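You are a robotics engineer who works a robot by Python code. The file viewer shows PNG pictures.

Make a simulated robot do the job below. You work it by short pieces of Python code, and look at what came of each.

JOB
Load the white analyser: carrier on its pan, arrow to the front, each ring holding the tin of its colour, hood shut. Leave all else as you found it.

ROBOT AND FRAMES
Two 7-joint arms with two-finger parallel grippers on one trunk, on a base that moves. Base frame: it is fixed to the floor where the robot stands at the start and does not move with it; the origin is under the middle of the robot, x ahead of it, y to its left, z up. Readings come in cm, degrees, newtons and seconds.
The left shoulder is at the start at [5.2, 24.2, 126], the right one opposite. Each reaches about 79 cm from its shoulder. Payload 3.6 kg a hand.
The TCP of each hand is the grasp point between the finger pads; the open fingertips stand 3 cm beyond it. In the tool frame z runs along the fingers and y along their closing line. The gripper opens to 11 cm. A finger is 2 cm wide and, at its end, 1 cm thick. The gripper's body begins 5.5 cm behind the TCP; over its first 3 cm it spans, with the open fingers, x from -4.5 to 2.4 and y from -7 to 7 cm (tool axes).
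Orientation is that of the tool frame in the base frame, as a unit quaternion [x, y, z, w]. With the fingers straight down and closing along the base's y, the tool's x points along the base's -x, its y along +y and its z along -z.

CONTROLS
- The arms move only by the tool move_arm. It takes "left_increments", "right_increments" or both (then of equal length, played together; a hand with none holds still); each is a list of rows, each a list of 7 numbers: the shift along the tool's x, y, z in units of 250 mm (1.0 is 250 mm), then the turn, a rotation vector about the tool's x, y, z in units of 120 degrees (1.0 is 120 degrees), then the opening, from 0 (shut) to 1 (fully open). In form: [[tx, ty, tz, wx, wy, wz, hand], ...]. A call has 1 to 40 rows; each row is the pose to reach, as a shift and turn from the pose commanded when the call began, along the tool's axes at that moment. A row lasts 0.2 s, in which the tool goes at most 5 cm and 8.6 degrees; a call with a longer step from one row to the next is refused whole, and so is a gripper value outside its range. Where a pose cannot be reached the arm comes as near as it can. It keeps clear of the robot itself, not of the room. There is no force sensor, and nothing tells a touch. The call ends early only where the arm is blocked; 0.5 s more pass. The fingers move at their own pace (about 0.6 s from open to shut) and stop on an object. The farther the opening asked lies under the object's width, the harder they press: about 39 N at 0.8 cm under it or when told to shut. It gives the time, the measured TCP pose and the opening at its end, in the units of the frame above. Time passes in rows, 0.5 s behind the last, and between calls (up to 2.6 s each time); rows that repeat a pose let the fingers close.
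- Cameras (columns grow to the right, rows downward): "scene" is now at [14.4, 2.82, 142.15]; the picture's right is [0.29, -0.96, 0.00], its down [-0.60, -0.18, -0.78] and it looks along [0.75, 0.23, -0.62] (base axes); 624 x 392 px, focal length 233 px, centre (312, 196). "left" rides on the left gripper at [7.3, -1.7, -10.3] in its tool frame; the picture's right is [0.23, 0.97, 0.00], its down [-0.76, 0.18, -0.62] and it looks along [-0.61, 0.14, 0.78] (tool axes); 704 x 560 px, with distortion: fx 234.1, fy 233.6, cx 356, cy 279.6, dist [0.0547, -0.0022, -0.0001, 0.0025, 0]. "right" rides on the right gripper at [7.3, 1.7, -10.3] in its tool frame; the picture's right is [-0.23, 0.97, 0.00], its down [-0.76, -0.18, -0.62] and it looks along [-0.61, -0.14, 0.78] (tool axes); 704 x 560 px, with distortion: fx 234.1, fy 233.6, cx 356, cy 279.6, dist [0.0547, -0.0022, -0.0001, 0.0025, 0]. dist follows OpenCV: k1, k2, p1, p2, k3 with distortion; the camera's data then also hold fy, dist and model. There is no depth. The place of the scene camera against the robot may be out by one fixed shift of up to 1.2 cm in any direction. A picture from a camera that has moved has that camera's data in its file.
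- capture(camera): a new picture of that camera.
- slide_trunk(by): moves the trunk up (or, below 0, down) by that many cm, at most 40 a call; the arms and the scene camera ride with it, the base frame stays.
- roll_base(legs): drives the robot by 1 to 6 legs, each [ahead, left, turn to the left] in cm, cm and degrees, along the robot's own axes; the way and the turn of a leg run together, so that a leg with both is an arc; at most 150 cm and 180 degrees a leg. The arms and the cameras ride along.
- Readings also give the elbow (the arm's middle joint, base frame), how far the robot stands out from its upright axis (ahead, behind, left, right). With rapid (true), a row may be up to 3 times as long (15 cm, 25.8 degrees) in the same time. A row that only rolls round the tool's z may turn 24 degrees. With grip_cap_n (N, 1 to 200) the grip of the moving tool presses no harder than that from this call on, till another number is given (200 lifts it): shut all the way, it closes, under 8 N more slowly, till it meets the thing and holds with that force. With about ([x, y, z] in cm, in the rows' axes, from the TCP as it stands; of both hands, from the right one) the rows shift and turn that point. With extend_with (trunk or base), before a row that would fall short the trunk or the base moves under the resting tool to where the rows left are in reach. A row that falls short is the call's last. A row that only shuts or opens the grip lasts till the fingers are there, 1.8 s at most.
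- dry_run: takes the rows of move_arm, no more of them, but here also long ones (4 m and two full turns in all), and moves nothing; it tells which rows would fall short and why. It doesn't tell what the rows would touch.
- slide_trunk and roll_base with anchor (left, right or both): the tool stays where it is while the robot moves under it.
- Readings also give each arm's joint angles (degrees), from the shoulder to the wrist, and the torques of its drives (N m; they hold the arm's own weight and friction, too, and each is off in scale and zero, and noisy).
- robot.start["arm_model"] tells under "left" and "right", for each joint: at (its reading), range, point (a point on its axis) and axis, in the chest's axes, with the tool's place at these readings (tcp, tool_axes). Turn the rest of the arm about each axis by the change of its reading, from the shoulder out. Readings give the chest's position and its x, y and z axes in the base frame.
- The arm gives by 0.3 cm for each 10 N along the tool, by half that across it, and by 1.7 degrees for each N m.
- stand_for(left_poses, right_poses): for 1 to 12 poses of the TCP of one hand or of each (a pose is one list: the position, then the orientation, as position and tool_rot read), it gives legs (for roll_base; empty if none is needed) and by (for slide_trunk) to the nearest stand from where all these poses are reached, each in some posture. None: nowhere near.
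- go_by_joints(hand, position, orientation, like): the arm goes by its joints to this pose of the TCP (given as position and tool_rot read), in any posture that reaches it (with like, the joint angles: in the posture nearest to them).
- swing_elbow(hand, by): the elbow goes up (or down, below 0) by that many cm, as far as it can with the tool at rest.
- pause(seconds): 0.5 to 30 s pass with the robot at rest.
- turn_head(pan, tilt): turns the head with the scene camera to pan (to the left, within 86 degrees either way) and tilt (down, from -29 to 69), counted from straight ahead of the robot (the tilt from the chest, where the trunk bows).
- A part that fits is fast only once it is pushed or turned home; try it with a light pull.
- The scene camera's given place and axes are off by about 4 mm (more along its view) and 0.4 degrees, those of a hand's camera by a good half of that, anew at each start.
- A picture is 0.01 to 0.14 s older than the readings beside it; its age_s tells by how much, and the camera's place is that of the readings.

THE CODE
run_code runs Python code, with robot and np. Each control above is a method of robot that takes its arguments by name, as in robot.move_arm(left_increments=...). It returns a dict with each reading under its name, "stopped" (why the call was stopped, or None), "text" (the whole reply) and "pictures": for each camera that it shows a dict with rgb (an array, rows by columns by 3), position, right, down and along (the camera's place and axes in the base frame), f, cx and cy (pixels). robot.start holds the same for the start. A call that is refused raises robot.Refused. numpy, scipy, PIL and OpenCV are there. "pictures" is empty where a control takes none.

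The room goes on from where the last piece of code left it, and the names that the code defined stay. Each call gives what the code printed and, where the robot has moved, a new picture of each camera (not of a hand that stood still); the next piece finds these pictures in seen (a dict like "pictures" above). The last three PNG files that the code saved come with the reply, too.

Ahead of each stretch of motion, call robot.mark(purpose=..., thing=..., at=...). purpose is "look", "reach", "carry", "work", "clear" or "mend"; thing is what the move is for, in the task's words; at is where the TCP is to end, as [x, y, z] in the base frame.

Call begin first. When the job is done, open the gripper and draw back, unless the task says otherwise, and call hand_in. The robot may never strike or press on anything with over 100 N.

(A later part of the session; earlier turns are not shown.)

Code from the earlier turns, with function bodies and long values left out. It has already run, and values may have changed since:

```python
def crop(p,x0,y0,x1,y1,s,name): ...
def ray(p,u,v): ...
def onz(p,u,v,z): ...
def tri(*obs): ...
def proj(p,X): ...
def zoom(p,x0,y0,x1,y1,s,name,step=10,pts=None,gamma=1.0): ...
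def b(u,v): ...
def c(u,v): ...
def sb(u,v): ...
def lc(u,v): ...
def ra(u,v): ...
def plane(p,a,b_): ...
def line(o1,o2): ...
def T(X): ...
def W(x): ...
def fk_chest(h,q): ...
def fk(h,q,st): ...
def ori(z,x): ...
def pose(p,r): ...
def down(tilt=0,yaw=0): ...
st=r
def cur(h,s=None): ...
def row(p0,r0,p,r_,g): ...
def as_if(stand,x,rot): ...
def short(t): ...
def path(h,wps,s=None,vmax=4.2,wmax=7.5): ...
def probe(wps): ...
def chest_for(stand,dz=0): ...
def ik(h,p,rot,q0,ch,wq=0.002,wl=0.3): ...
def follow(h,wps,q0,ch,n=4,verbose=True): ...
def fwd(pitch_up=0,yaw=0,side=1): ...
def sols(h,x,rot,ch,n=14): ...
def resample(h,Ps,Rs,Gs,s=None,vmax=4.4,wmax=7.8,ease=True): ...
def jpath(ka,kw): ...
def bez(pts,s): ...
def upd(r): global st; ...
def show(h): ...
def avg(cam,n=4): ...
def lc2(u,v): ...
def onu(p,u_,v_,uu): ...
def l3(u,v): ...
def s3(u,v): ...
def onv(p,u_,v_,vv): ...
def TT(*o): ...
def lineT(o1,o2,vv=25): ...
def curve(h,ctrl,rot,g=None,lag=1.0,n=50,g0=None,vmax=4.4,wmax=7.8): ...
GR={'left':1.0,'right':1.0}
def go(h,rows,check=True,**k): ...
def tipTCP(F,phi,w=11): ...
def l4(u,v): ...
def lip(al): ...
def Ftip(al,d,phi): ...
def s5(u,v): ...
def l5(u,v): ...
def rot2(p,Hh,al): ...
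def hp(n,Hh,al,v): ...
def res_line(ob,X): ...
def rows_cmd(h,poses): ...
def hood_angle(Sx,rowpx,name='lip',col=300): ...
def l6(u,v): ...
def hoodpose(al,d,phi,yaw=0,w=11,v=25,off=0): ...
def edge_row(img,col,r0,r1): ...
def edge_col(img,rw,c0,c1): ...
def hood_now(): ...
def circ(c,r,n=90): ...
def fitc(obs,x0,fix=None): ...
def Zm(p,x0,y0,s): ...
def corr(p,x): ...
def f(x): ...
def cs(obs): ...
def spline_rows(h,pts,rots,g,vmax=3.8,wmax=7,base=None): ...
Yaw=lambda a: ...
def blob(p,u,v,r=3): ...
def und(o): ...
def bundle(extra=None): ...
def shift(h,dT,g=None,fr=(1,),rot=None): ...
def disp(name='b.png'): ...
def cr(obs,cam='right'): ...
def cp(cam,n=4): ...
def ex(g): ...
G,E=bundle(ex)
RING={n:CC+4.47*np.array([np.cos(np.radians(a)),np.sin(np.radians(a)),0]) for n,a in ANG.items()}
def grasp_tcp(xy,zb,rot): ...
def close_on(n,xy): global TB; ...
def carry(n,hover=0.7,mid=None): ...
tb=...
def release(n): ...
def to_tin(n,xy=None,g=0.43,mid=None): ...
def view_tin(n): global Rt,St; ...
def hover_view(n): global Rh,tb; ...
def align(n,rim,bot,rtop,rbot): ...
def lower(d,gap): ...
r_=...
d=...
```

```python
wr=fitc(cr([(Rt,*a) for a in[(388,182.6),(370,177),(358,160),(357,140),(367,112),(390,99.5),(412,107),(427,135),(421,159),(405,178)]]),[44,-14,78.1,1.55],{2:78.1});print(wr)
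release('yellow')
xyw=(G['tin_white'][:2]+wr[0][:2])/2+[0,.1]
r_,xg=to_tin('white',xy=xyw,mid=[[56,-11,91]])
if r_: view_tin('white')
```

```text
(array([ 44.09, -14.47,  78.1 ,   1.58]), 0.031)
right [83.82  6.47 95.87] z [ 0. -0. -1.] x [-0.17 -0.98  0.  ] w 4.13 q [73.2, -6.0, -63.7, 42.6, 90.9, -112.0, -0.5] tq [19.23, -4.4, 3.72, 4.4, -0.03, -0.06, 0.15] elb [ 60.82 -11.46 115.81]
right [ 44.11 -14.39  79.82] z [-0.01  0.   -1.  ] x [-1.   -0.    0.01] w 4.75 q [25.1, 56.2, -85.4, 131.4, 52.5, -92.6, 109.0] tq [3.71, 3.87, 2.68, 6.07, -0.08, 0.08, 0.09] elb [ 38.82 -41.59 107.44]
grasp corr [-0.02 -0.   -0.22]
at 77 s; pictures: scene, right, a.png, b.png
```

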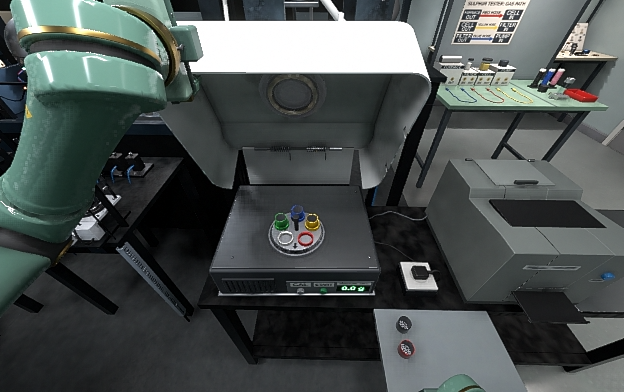

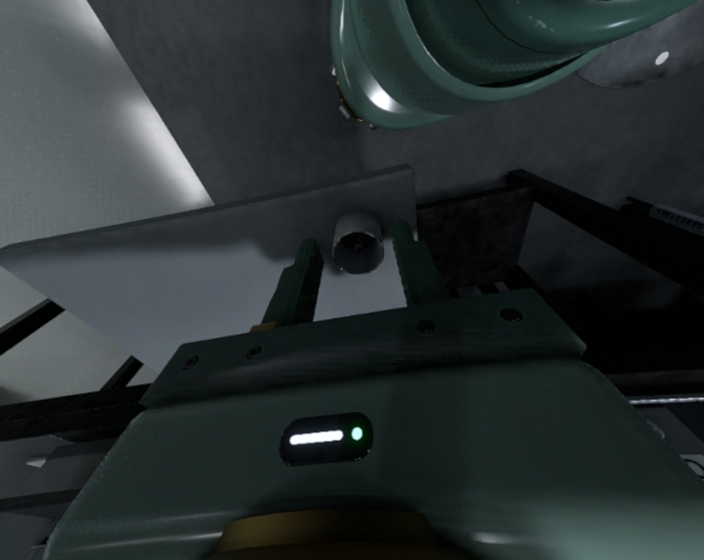

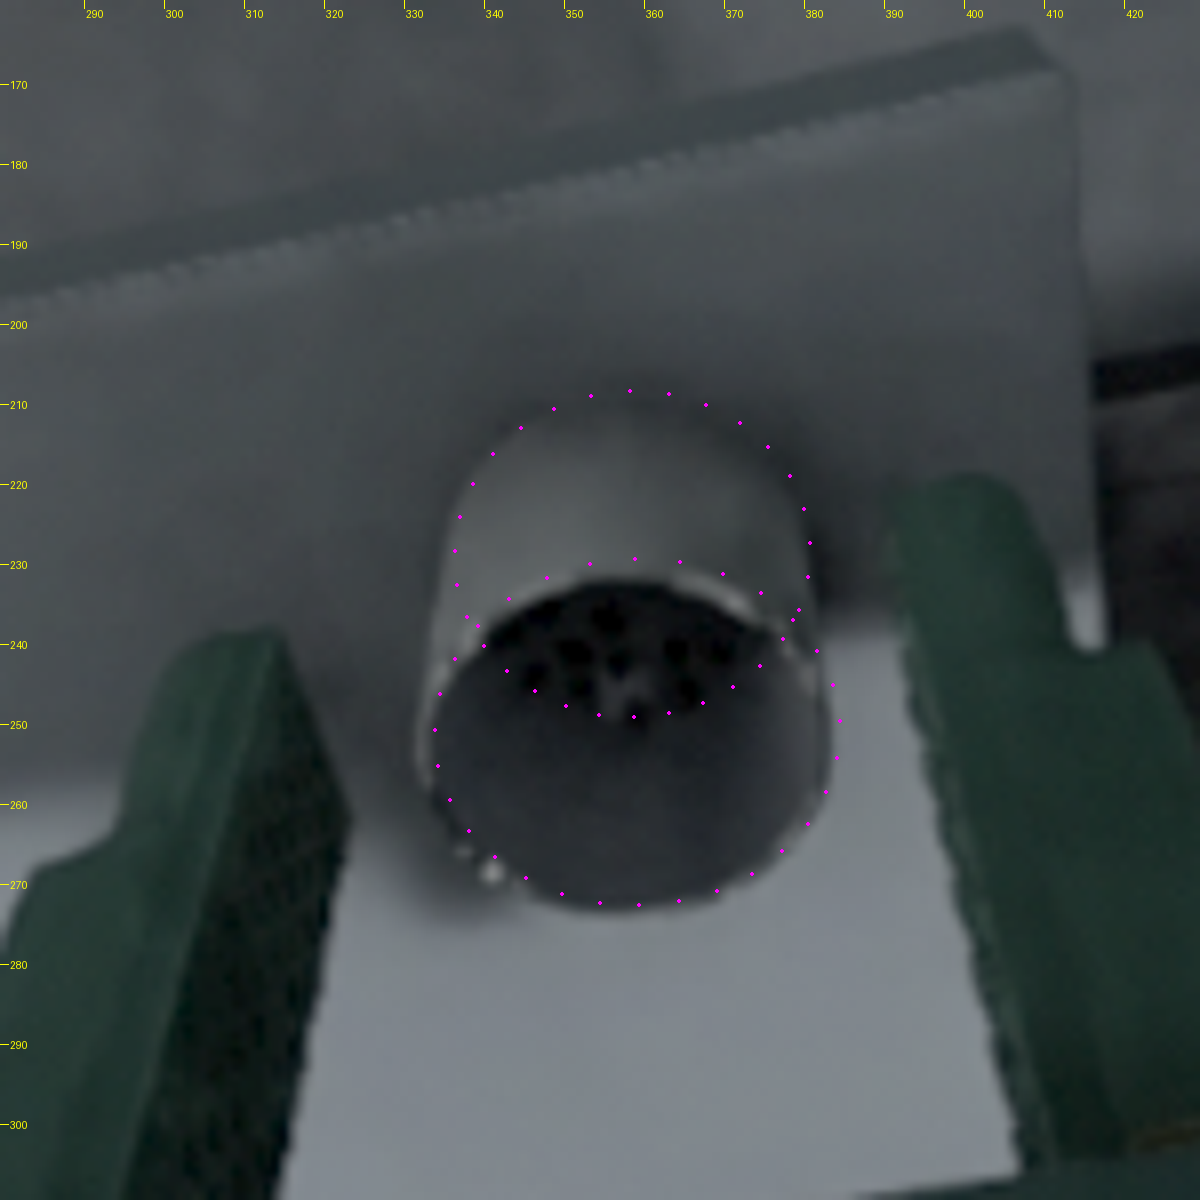

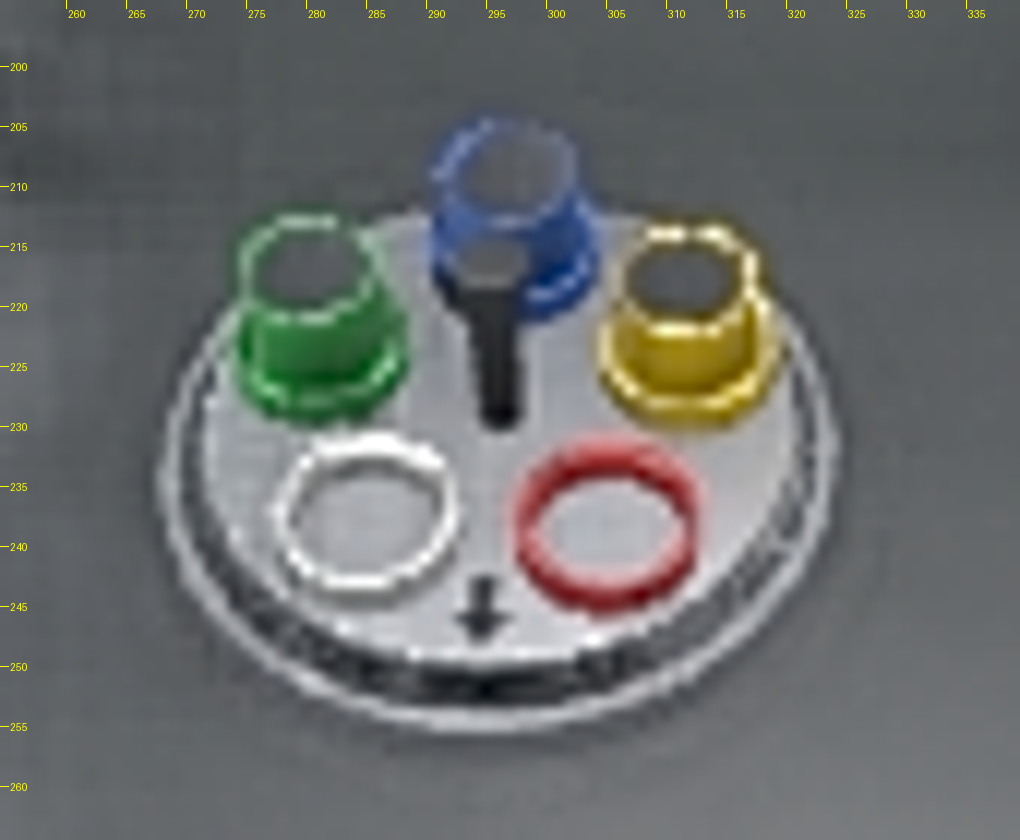

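```python
RING['white']=RING['white']+[-.15,-.08,0];RING['red']=RING['red']+[-.15,-.03,0]
close_on('white',[44.13,-14.23])
if 2.8<st['right_width']<3.4:
    r_,xp=carry('white',hover=.6,mid=[[56,-10.5,92.5]])
    if r_: hover_view('white')
```

```text
corr [ 0.03  0.16 -0.22]
right [ 44.08 -14.22  79.53] z [-0.01 -0.   -1.  ] x [-1.   -0.    0.01] w 3.16 q [25.0, 55.8, -85.4, 131.0, 52.4, -92.5, 108.9] tq [4.66, 3.22, 2.74, 5.78, 0.01, -0.05, 0.06] elb [ 38.78 -41.51 107.59]
bottom in tool [-0.09  0.    4.43]
right [78.88 13.5  97.78] z [-0.  0. -1.] x [-1. -0.  0.] w 3.16 q [74.5, -10.3, -70.5, 49.7, 97.7, -114.5, 93.2] tq [17.27, -4.4, 4.47, 4.27, -0.06, 0.06, 0.17] elb [ 60.61  -8.6  116.32]
tin bottom [78.95 13.5  93.35] ring [78.98 13.49 91.45]
at 83 s; pictures: scene, right, a.png
```

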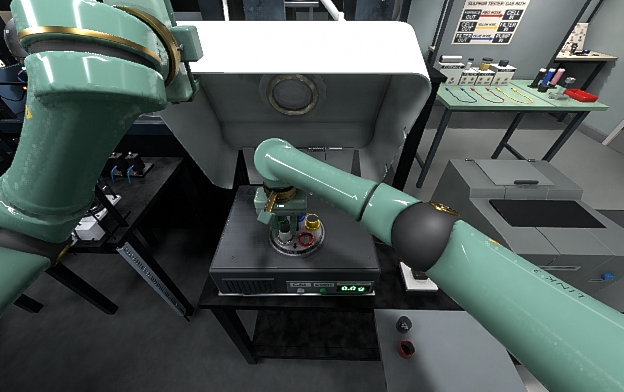

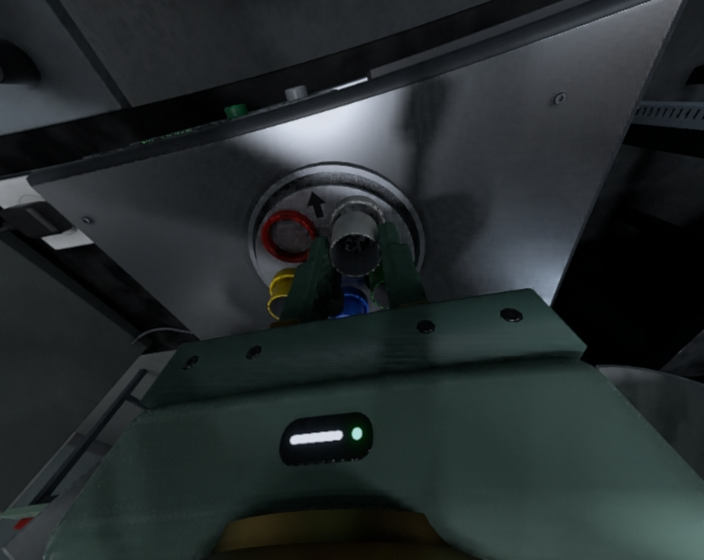

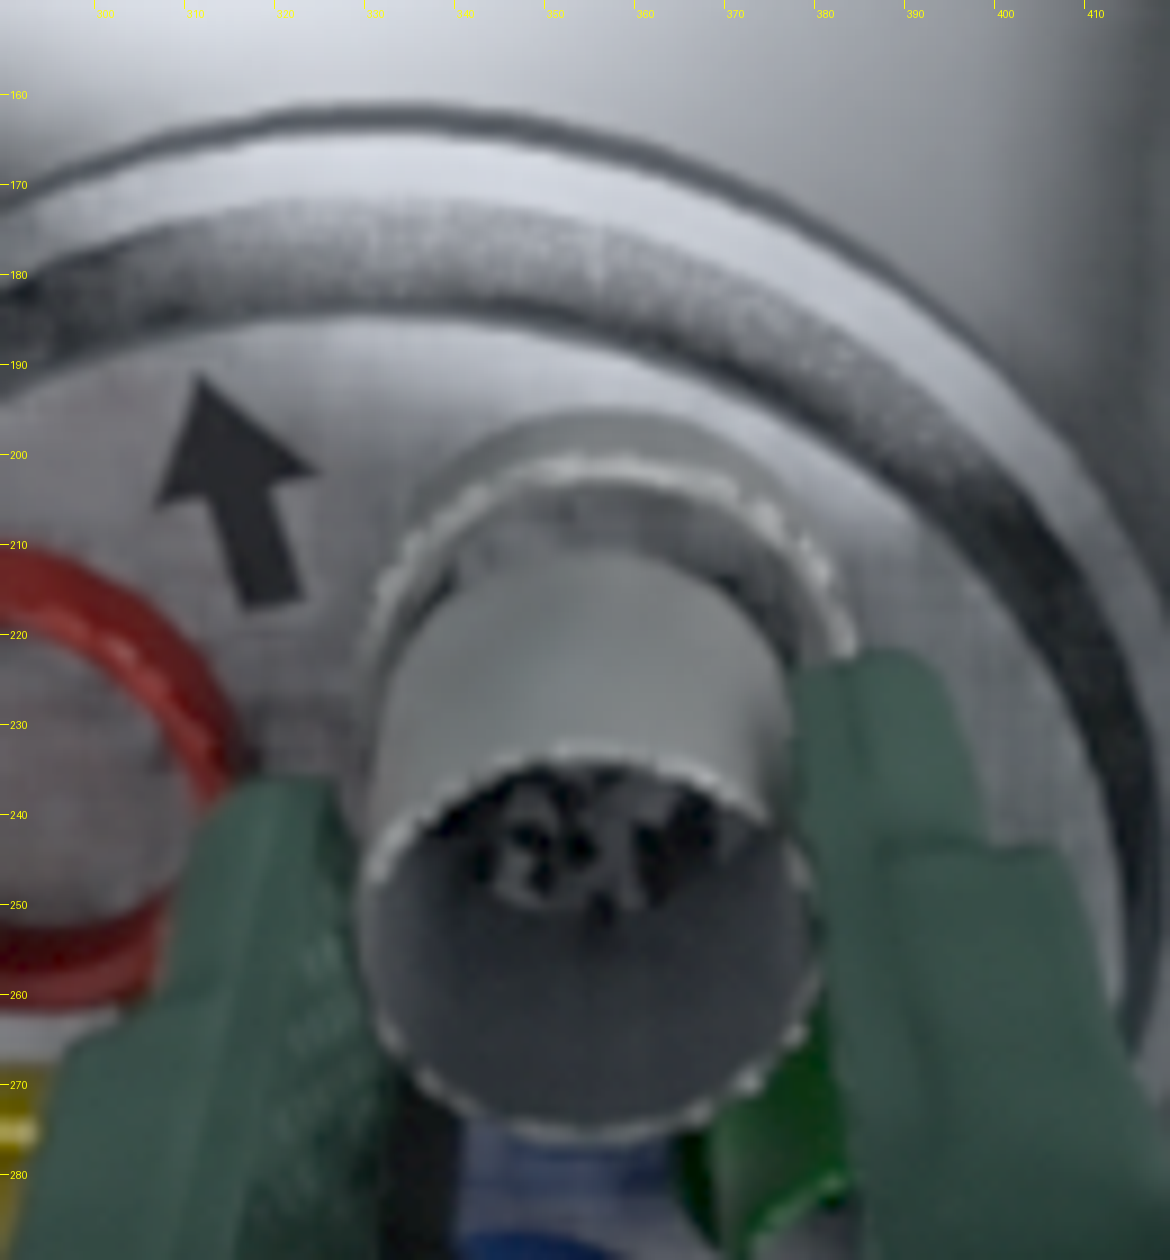

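```python
d=align('white',[(590,750),(700,775),(780,845),(817,940),(800,1030),(720,1102),(590,1135),(470,1113),(390,1040),(362,950),(385,862),(460,790)],
 [(590,548),(680,568),(750,630),(500,565),(430,615),(390,690)],
 [(600,452),(720,475),(800,530),(850,610),(860,655),(500,475),(415,530),(368,610),(358,680)],
 [(600,408),(700,425),(770,470),(500,430)])
zoom(Rh,240,150,440,300,6,'b.png',gamma=.55,pts=proj(corr(Rh,E['right']),np.r_[circ([82.72,10.75,91.45],6.83,90),circ([82.75,10.8,90.1],7.78,90)]))
print(st['chest position'],st['trunk travel left (down, up)'])
```

```text
(array([78.75, 13.32, 96.35,  1.51]), 0.018) (array([78.75, 13.3 , 93.35,  1.58]), 0.016) (array([78.94, 13.44, 92.3 ,  2.06]), 0.013) (array([78.92, 13.4 , 91.45,  2.07]), 0.006)
shift [0.18 0.11] gap 1.9
[27.24, 14.16, 126.27] [-37.5, 38.8]
at 83 s; pictures: b.png
```

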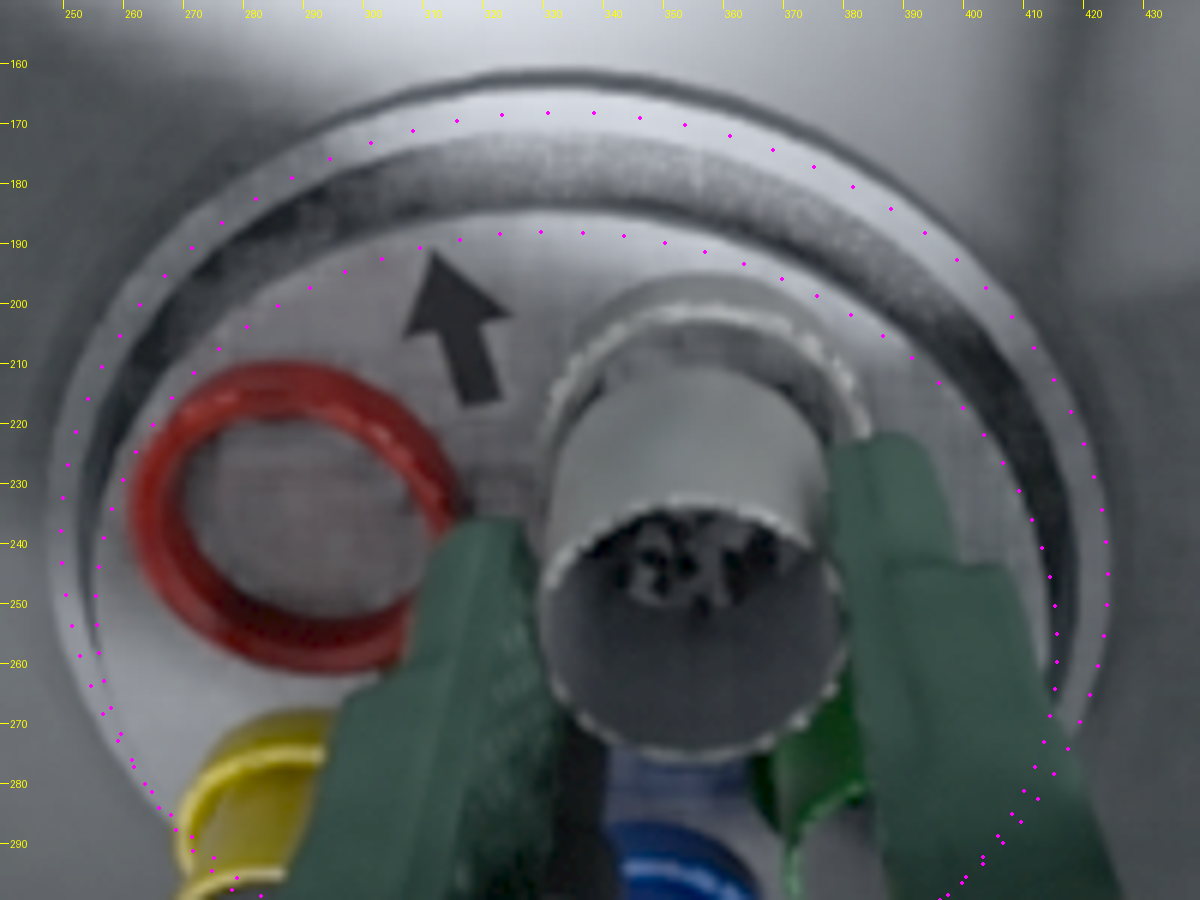

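```python
lower([.13,.11],1.74)
```

```text
tq before [17.27, -4.4, 4.47, 4.27, -0.06, 0.06, 0.17]
right [78.81 13.56 96.  ] z [-0.  0. -1.] x [-1. -0.  0.] w 3.16 q [73.1, -11.0, -71.0, 47.6, 95.1, -111.7, 90.7] tq [15.95, -5.01, 3.95, 3.25, -0.18, 0.18, 0.09] elb [ 60.15  -8.41 115.8 ]
at 84 s; pictures: scene, right, a.png
```

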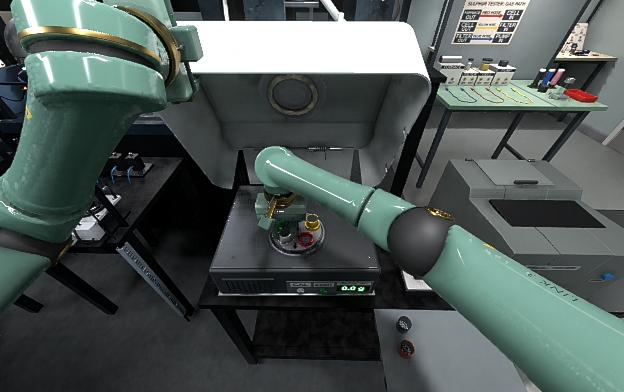

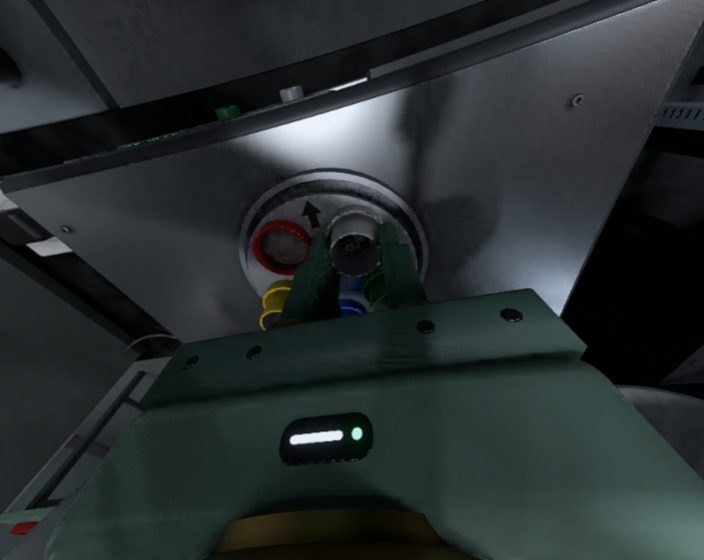

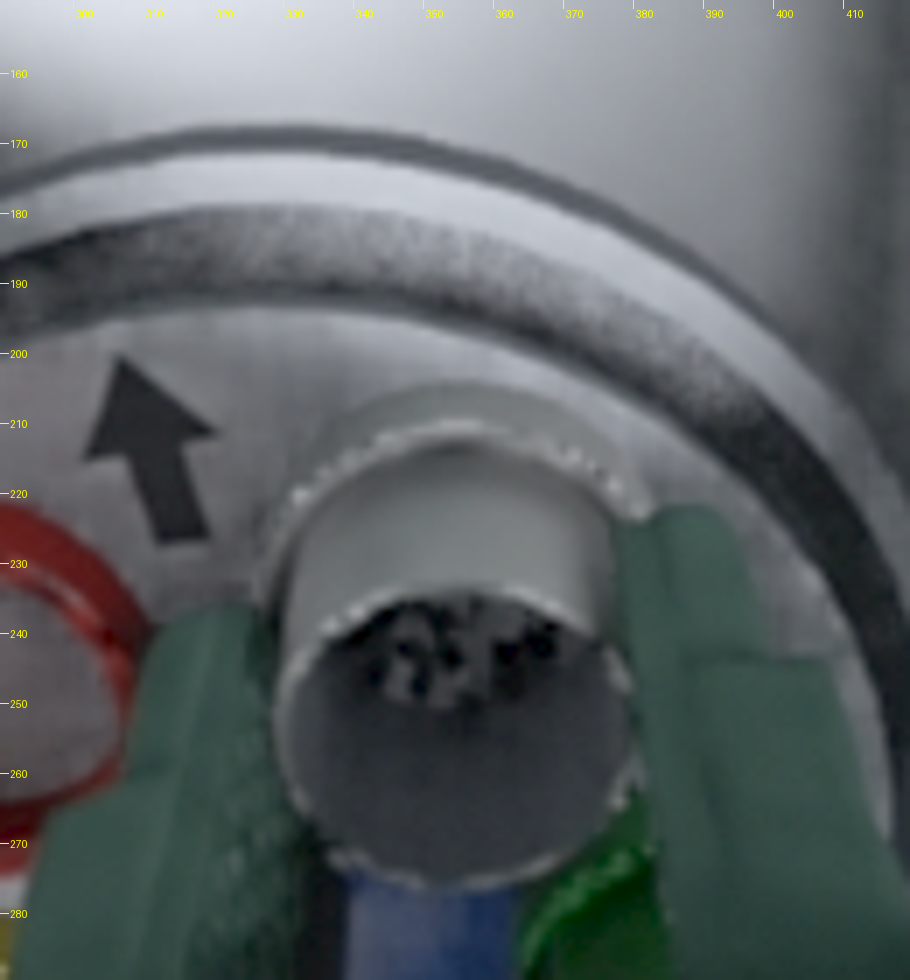

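```python
release('white')
r_,xg=to_tin('red',xy=G['tin_red'][:2]+[.05,.15])
if r_: view_tin('red')
```

```text
right [78.82 13.44 95.71] z [-0.  0. -1.] x [-1. -0.  0.] w 4.16 q [73.0, -11.0, -71.0, 47.5, 94.9, -111.4, 90.6] tq [17.84, -5.46, 4.51, 4.09, 0.01, -0.03, 0.1] elb [ 60.    -8.24 115.68]
right [ 57.67 -15.87  79.73] z [-0.  0. -1.] x [-1.   -0.01  0.  ] w 4.75 q [31.4, 50.0, -68.7, 114.0, 70.8, -93.5, 89.0] tq [7.78, 2.66, 4.35, 4.87, -0.04, 0.05, 0.09] elb [ 42.49 -39.44 106.59]
grasp corr [ 0.04 -0.24 -0.13]
at 88 s; pictures: scene, right, a.png, b.png
```

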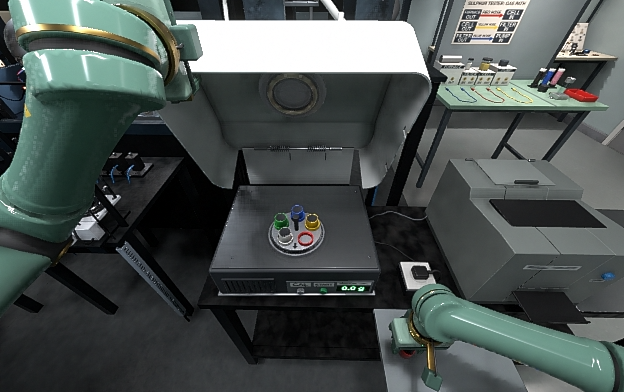

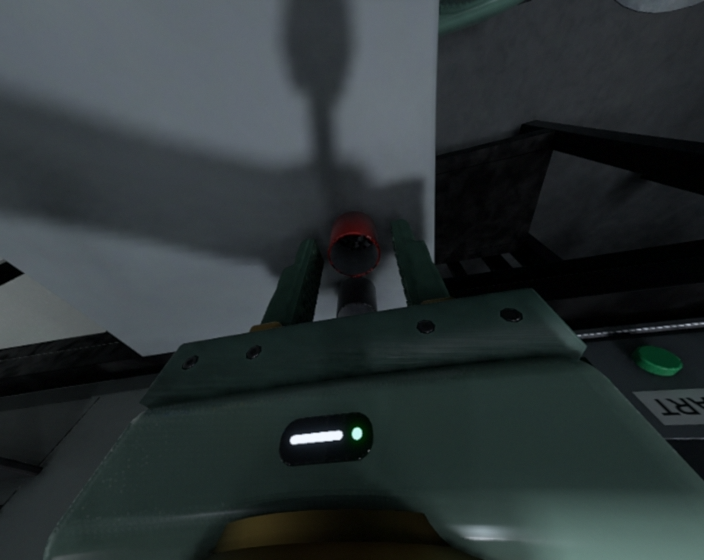

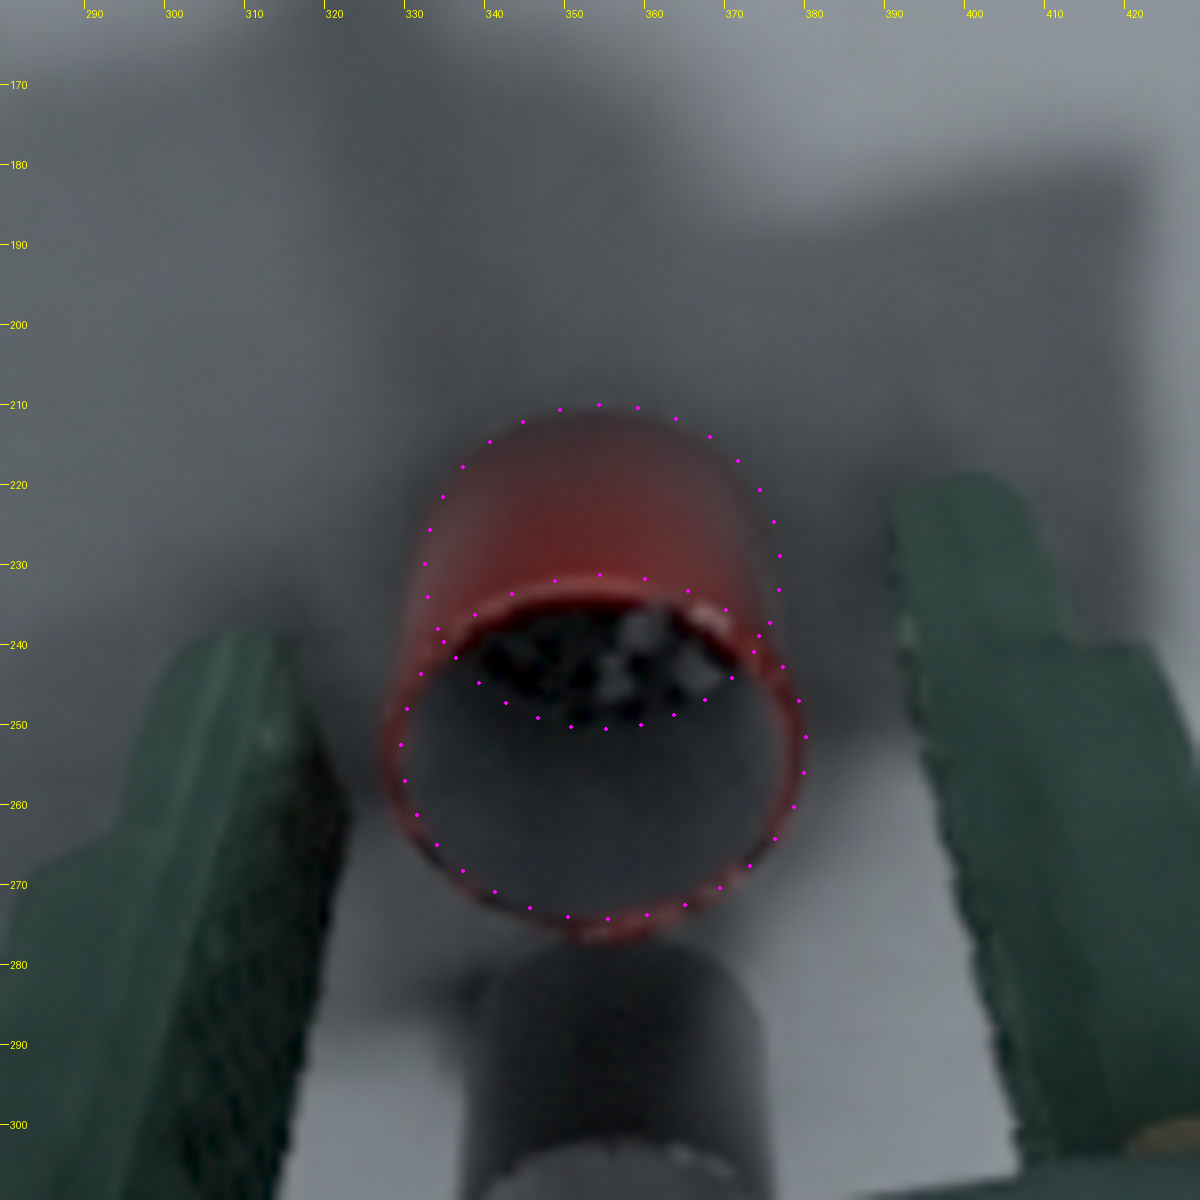

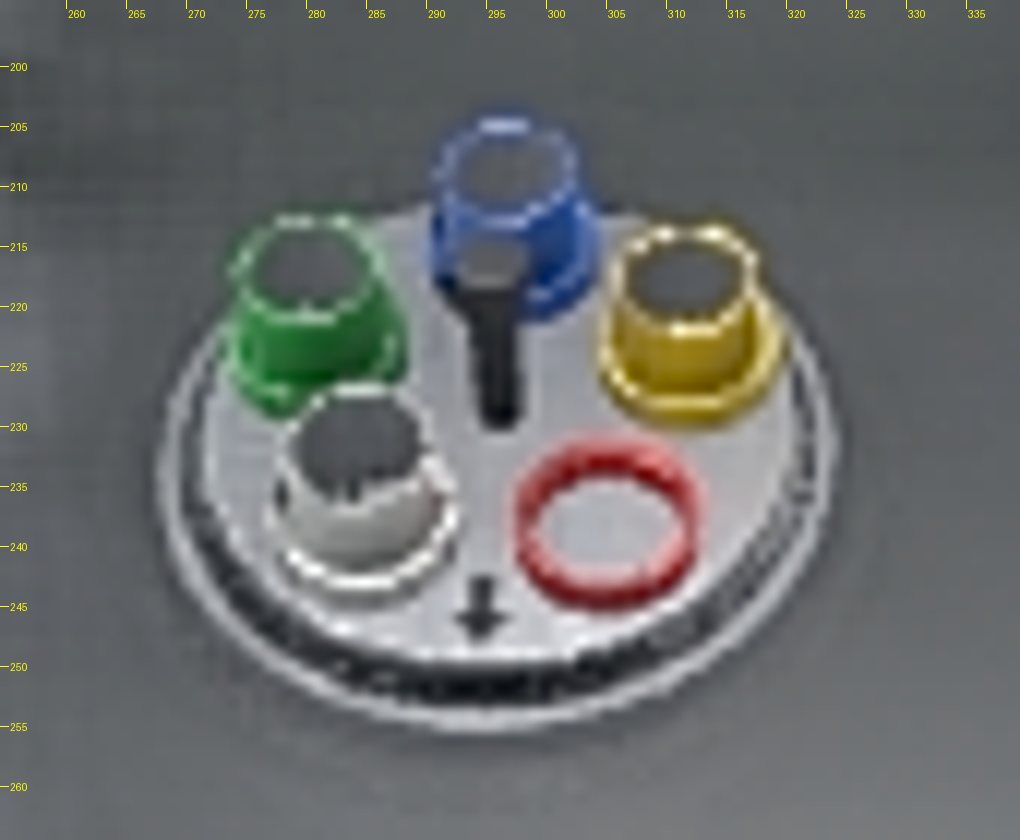

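```python
RING['red']=RING['red']+[-.08,-.05,0]
close_on('red',[57.76,-15.92])
if 2.8<st['right_width']<3.4:
    r_,xp=carry('red',hover=.55,mid=[[60.5,-12,93]])
    if r_: hover_view('red')
```

```text
corr [ 0.1  -0.06 -0.13]
right [ 57.84 -15.94  79.47] z [-0.  0. -1.] x [-1.  0.  0.] w 3.1 q [31.5, 49.8, -68.6, 113.4, 70.9, -93.3, 89.0] tq [8.56, 2.76, 4.26, 5.19, 0.03, -0.05, 0.13] elb [ 42.65 -39.34 106.59]
bottom in tool [0.07 0.   4.37]
right [78.87  8.56 97.39] z [-0. -0. -1.] x [-0.87 -0.5   0.  ] w 3.1 q [69.6, -1.6, -64.9, 62.4, 97.6, -122.5, 68.1] tq [17.23, -3.87, 4.68, 4.68, -0.08, 0.04, 0.15] elb [ 60.52 -13.63 113.7 ]
tin bottom [78.8   8.5  93.02] ring [78.83  8.18 91.45]
at 93 s; pictures: scene, right, a.png
```

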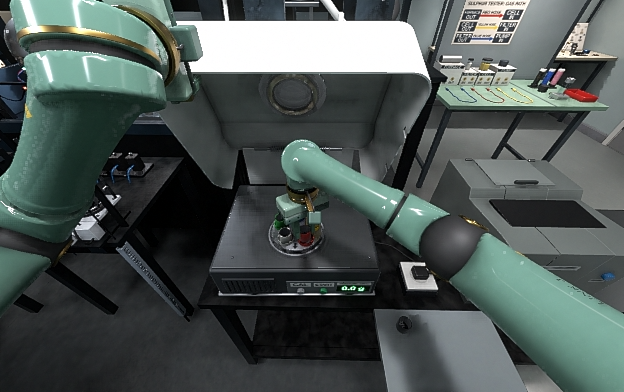

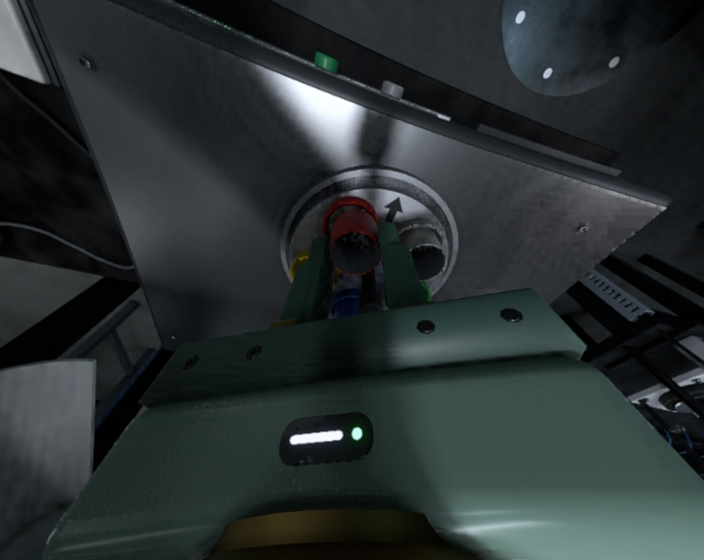

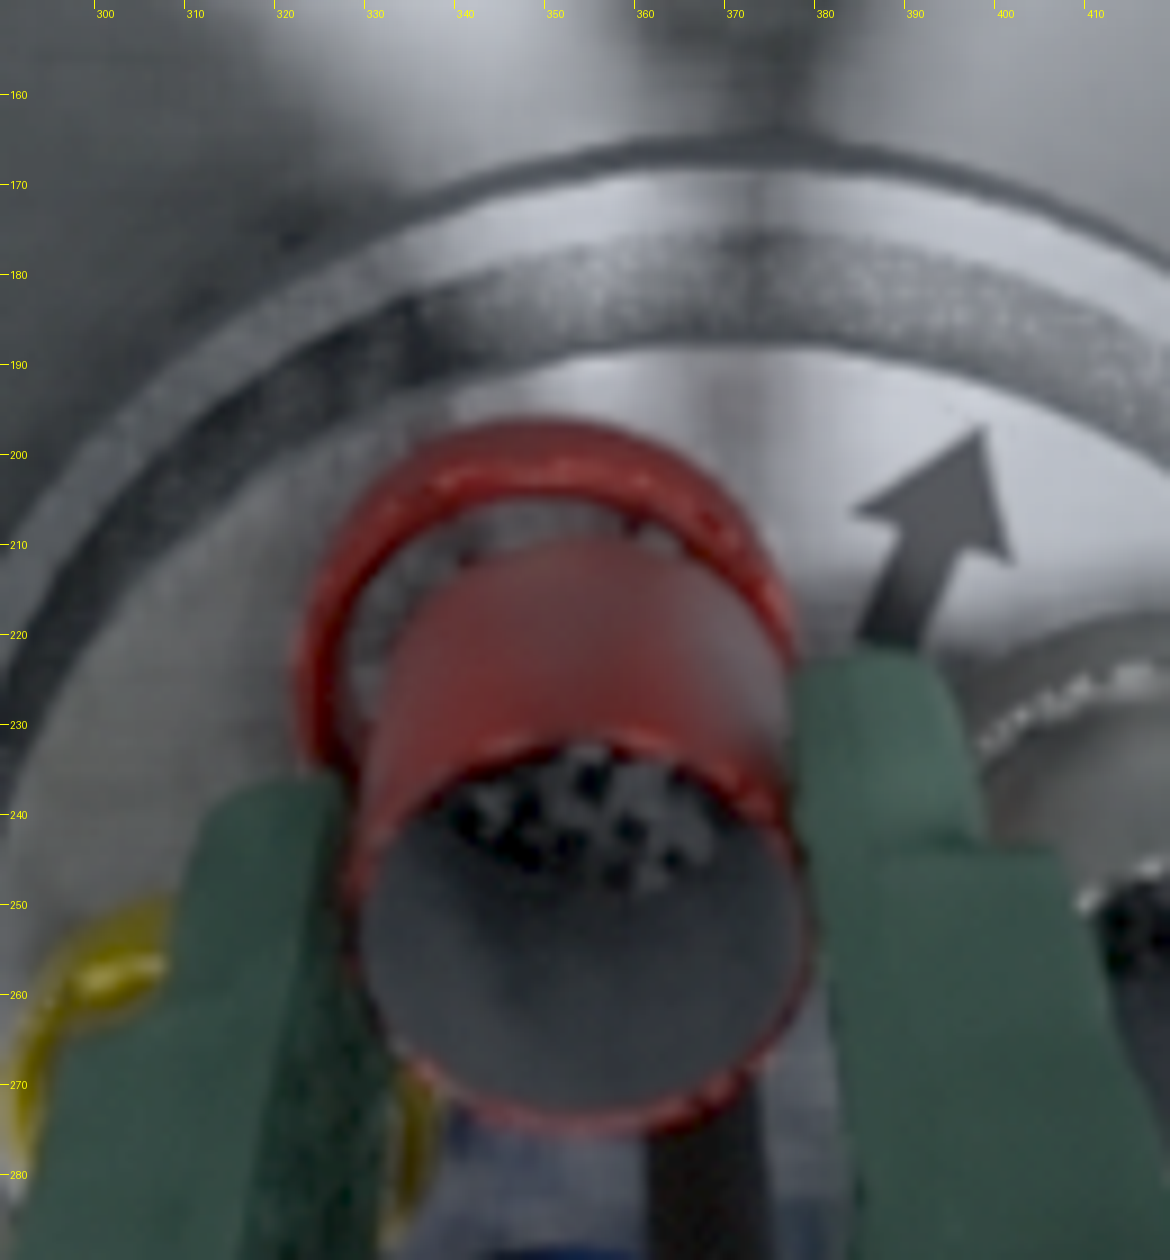

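```python
d=align('red',[(590,735),(700,760),(780,830),(812,930),(795,1015),(720,1092),(580,1122),(460,1100),(385,1030),(355,930),(378,845),(460,772)],
 [(590,533),(680,553),(750,615),(500,552),(430,602),(388,680)],
 [(540,453),(660,478),(740,535),(790,620),(440,472),(355,530),(305,610),(293,690),(305,760)],
 [(540,415),(640,432),(715,478),(440,436)])
if np.linalg.norm(d)<.55: lower(d,1.42)
```

```text
(array([78.63,  8.31, 96.02,  1.53]), 0.02) (array([78.6 ,  8.31, 93.02,  1.58]), 0.013) (array([78.82,  8.05, 92.3 ,  2.05]), 0.004) (array([78.86,  8.05, 91.45,  2.07]), 0.003)
shift [ 0.22 -0.26] gap 1.57
tq before [17.23, -3.87, 4.68, 4.68, -0.08, 0.04, 0.15]
right [78.94  8.37 95.98] z [-0.  0. -1.] x [-0.86 -0.5   0.  ] w 3.12 q [68.3, -1.4, -64.8, 60.9, 94.9, -119.8, 64.6] tq [17.05, -2.29, 4.79, 3.59, -0.57, -0.34, 0.07] elb [ 60.01 -13.79 113.11]
at 95 s; pictures: scene, right, a.png
```

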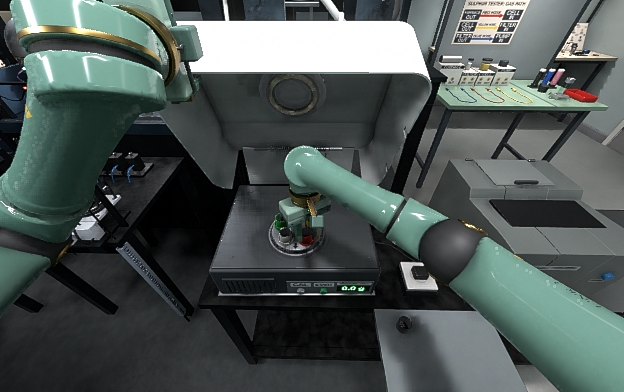

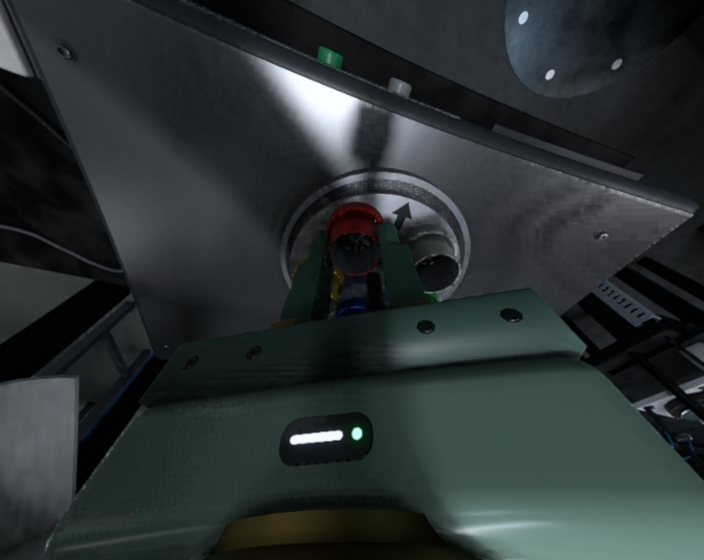

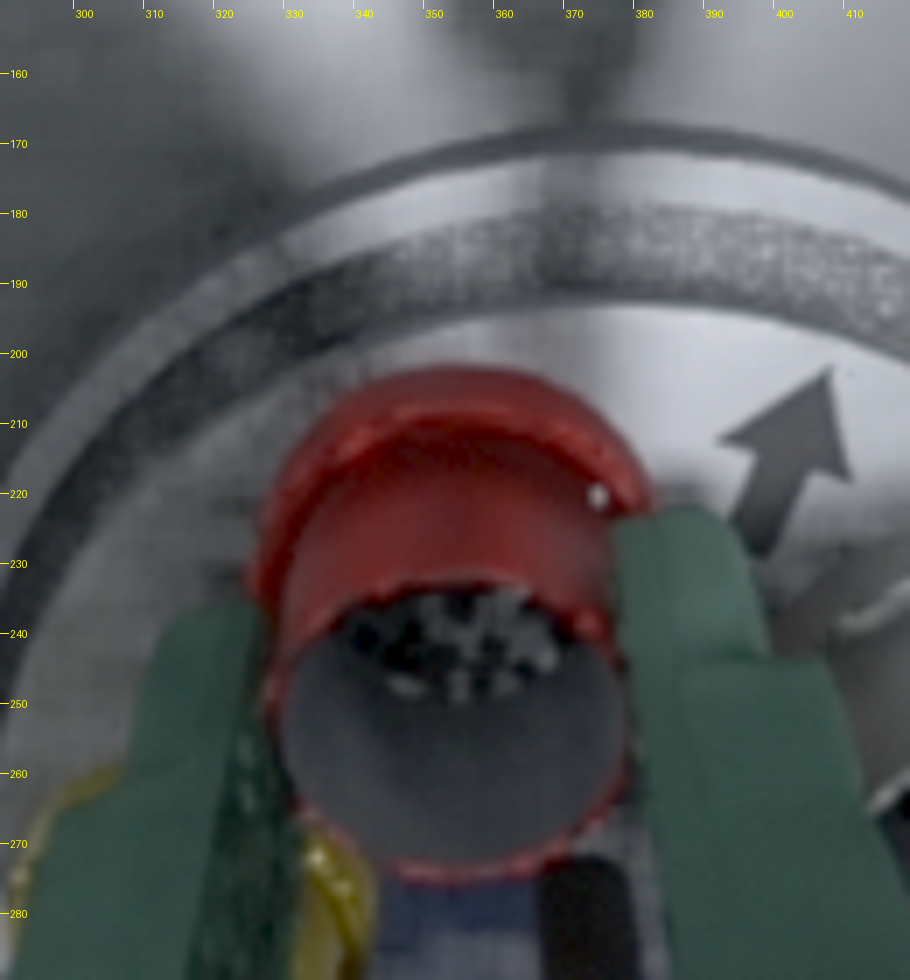

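```python
release('red');Rx=cp('right');zoom(Rx,270,160,480,330,6,'a.png',gamma=.55)
p,q=cur('right');x0=T(p);xe=[57,-22,97]
rows=spline_rows('right',[[x0[0],x0[1],100.8],[70,-4,101.5],xe],[q,Yaw(-10)*q,Yaw(-28)*q],[GR['right'],GR['right'],1.0],vmax=4.2)
robot.mark(purpose='clear',thing='red tin',at=list(map(float,W(xe))))
go('right',rows)
Sf=cp('scene',8);Ec=corr(Sf,E['scene'])
zoom(Sf,255,195,340,265,14,'b.png',step=5,gamma=0.7)
print(hood_now());show('left')
```

```text
right [79.06  8.02 95.91] z [-0.  0. -1.] x [-0.87 -0.5   0.  ] w 4.14 q [68.2, -1.3, -64.8, 61.0, 94.9, -119.8, 64.6] tq [17.36, -4.05, 4.51, 4.84, -0.01, -0.03, 0.17] elb [ 60.17 -13.82 112.88]
right [ 56.91 -21.95  97.09] z [ 0.  0. -1.] x [-1.   -0.03 -0.  ] w 10.99 q [44.5, 71.9, -58.8, 137.2, 101.4, -106.9, 93.5] tq [7.93, 4.37, 5.09, 3.1, 0.04, -0.1, 0.15] elb [ 40.62 -46.22 118.04]
68.6
left [ 79.42  25.4  136.35] z [ 0.99  0.14 -0.03] x [-0.14  0.99 -0.  ] w 11.0 q [72.4, 27.6, -40.9, 127.5, 43.4, -124.4, 1.3] tq [13.68, -0.46, 5.01, 0.12, -0.52, -0.06, -0.16] elb [ 58.85  43.66 117.3 ]
at 98 s; pictures: scene, right, a.png, b.png
```

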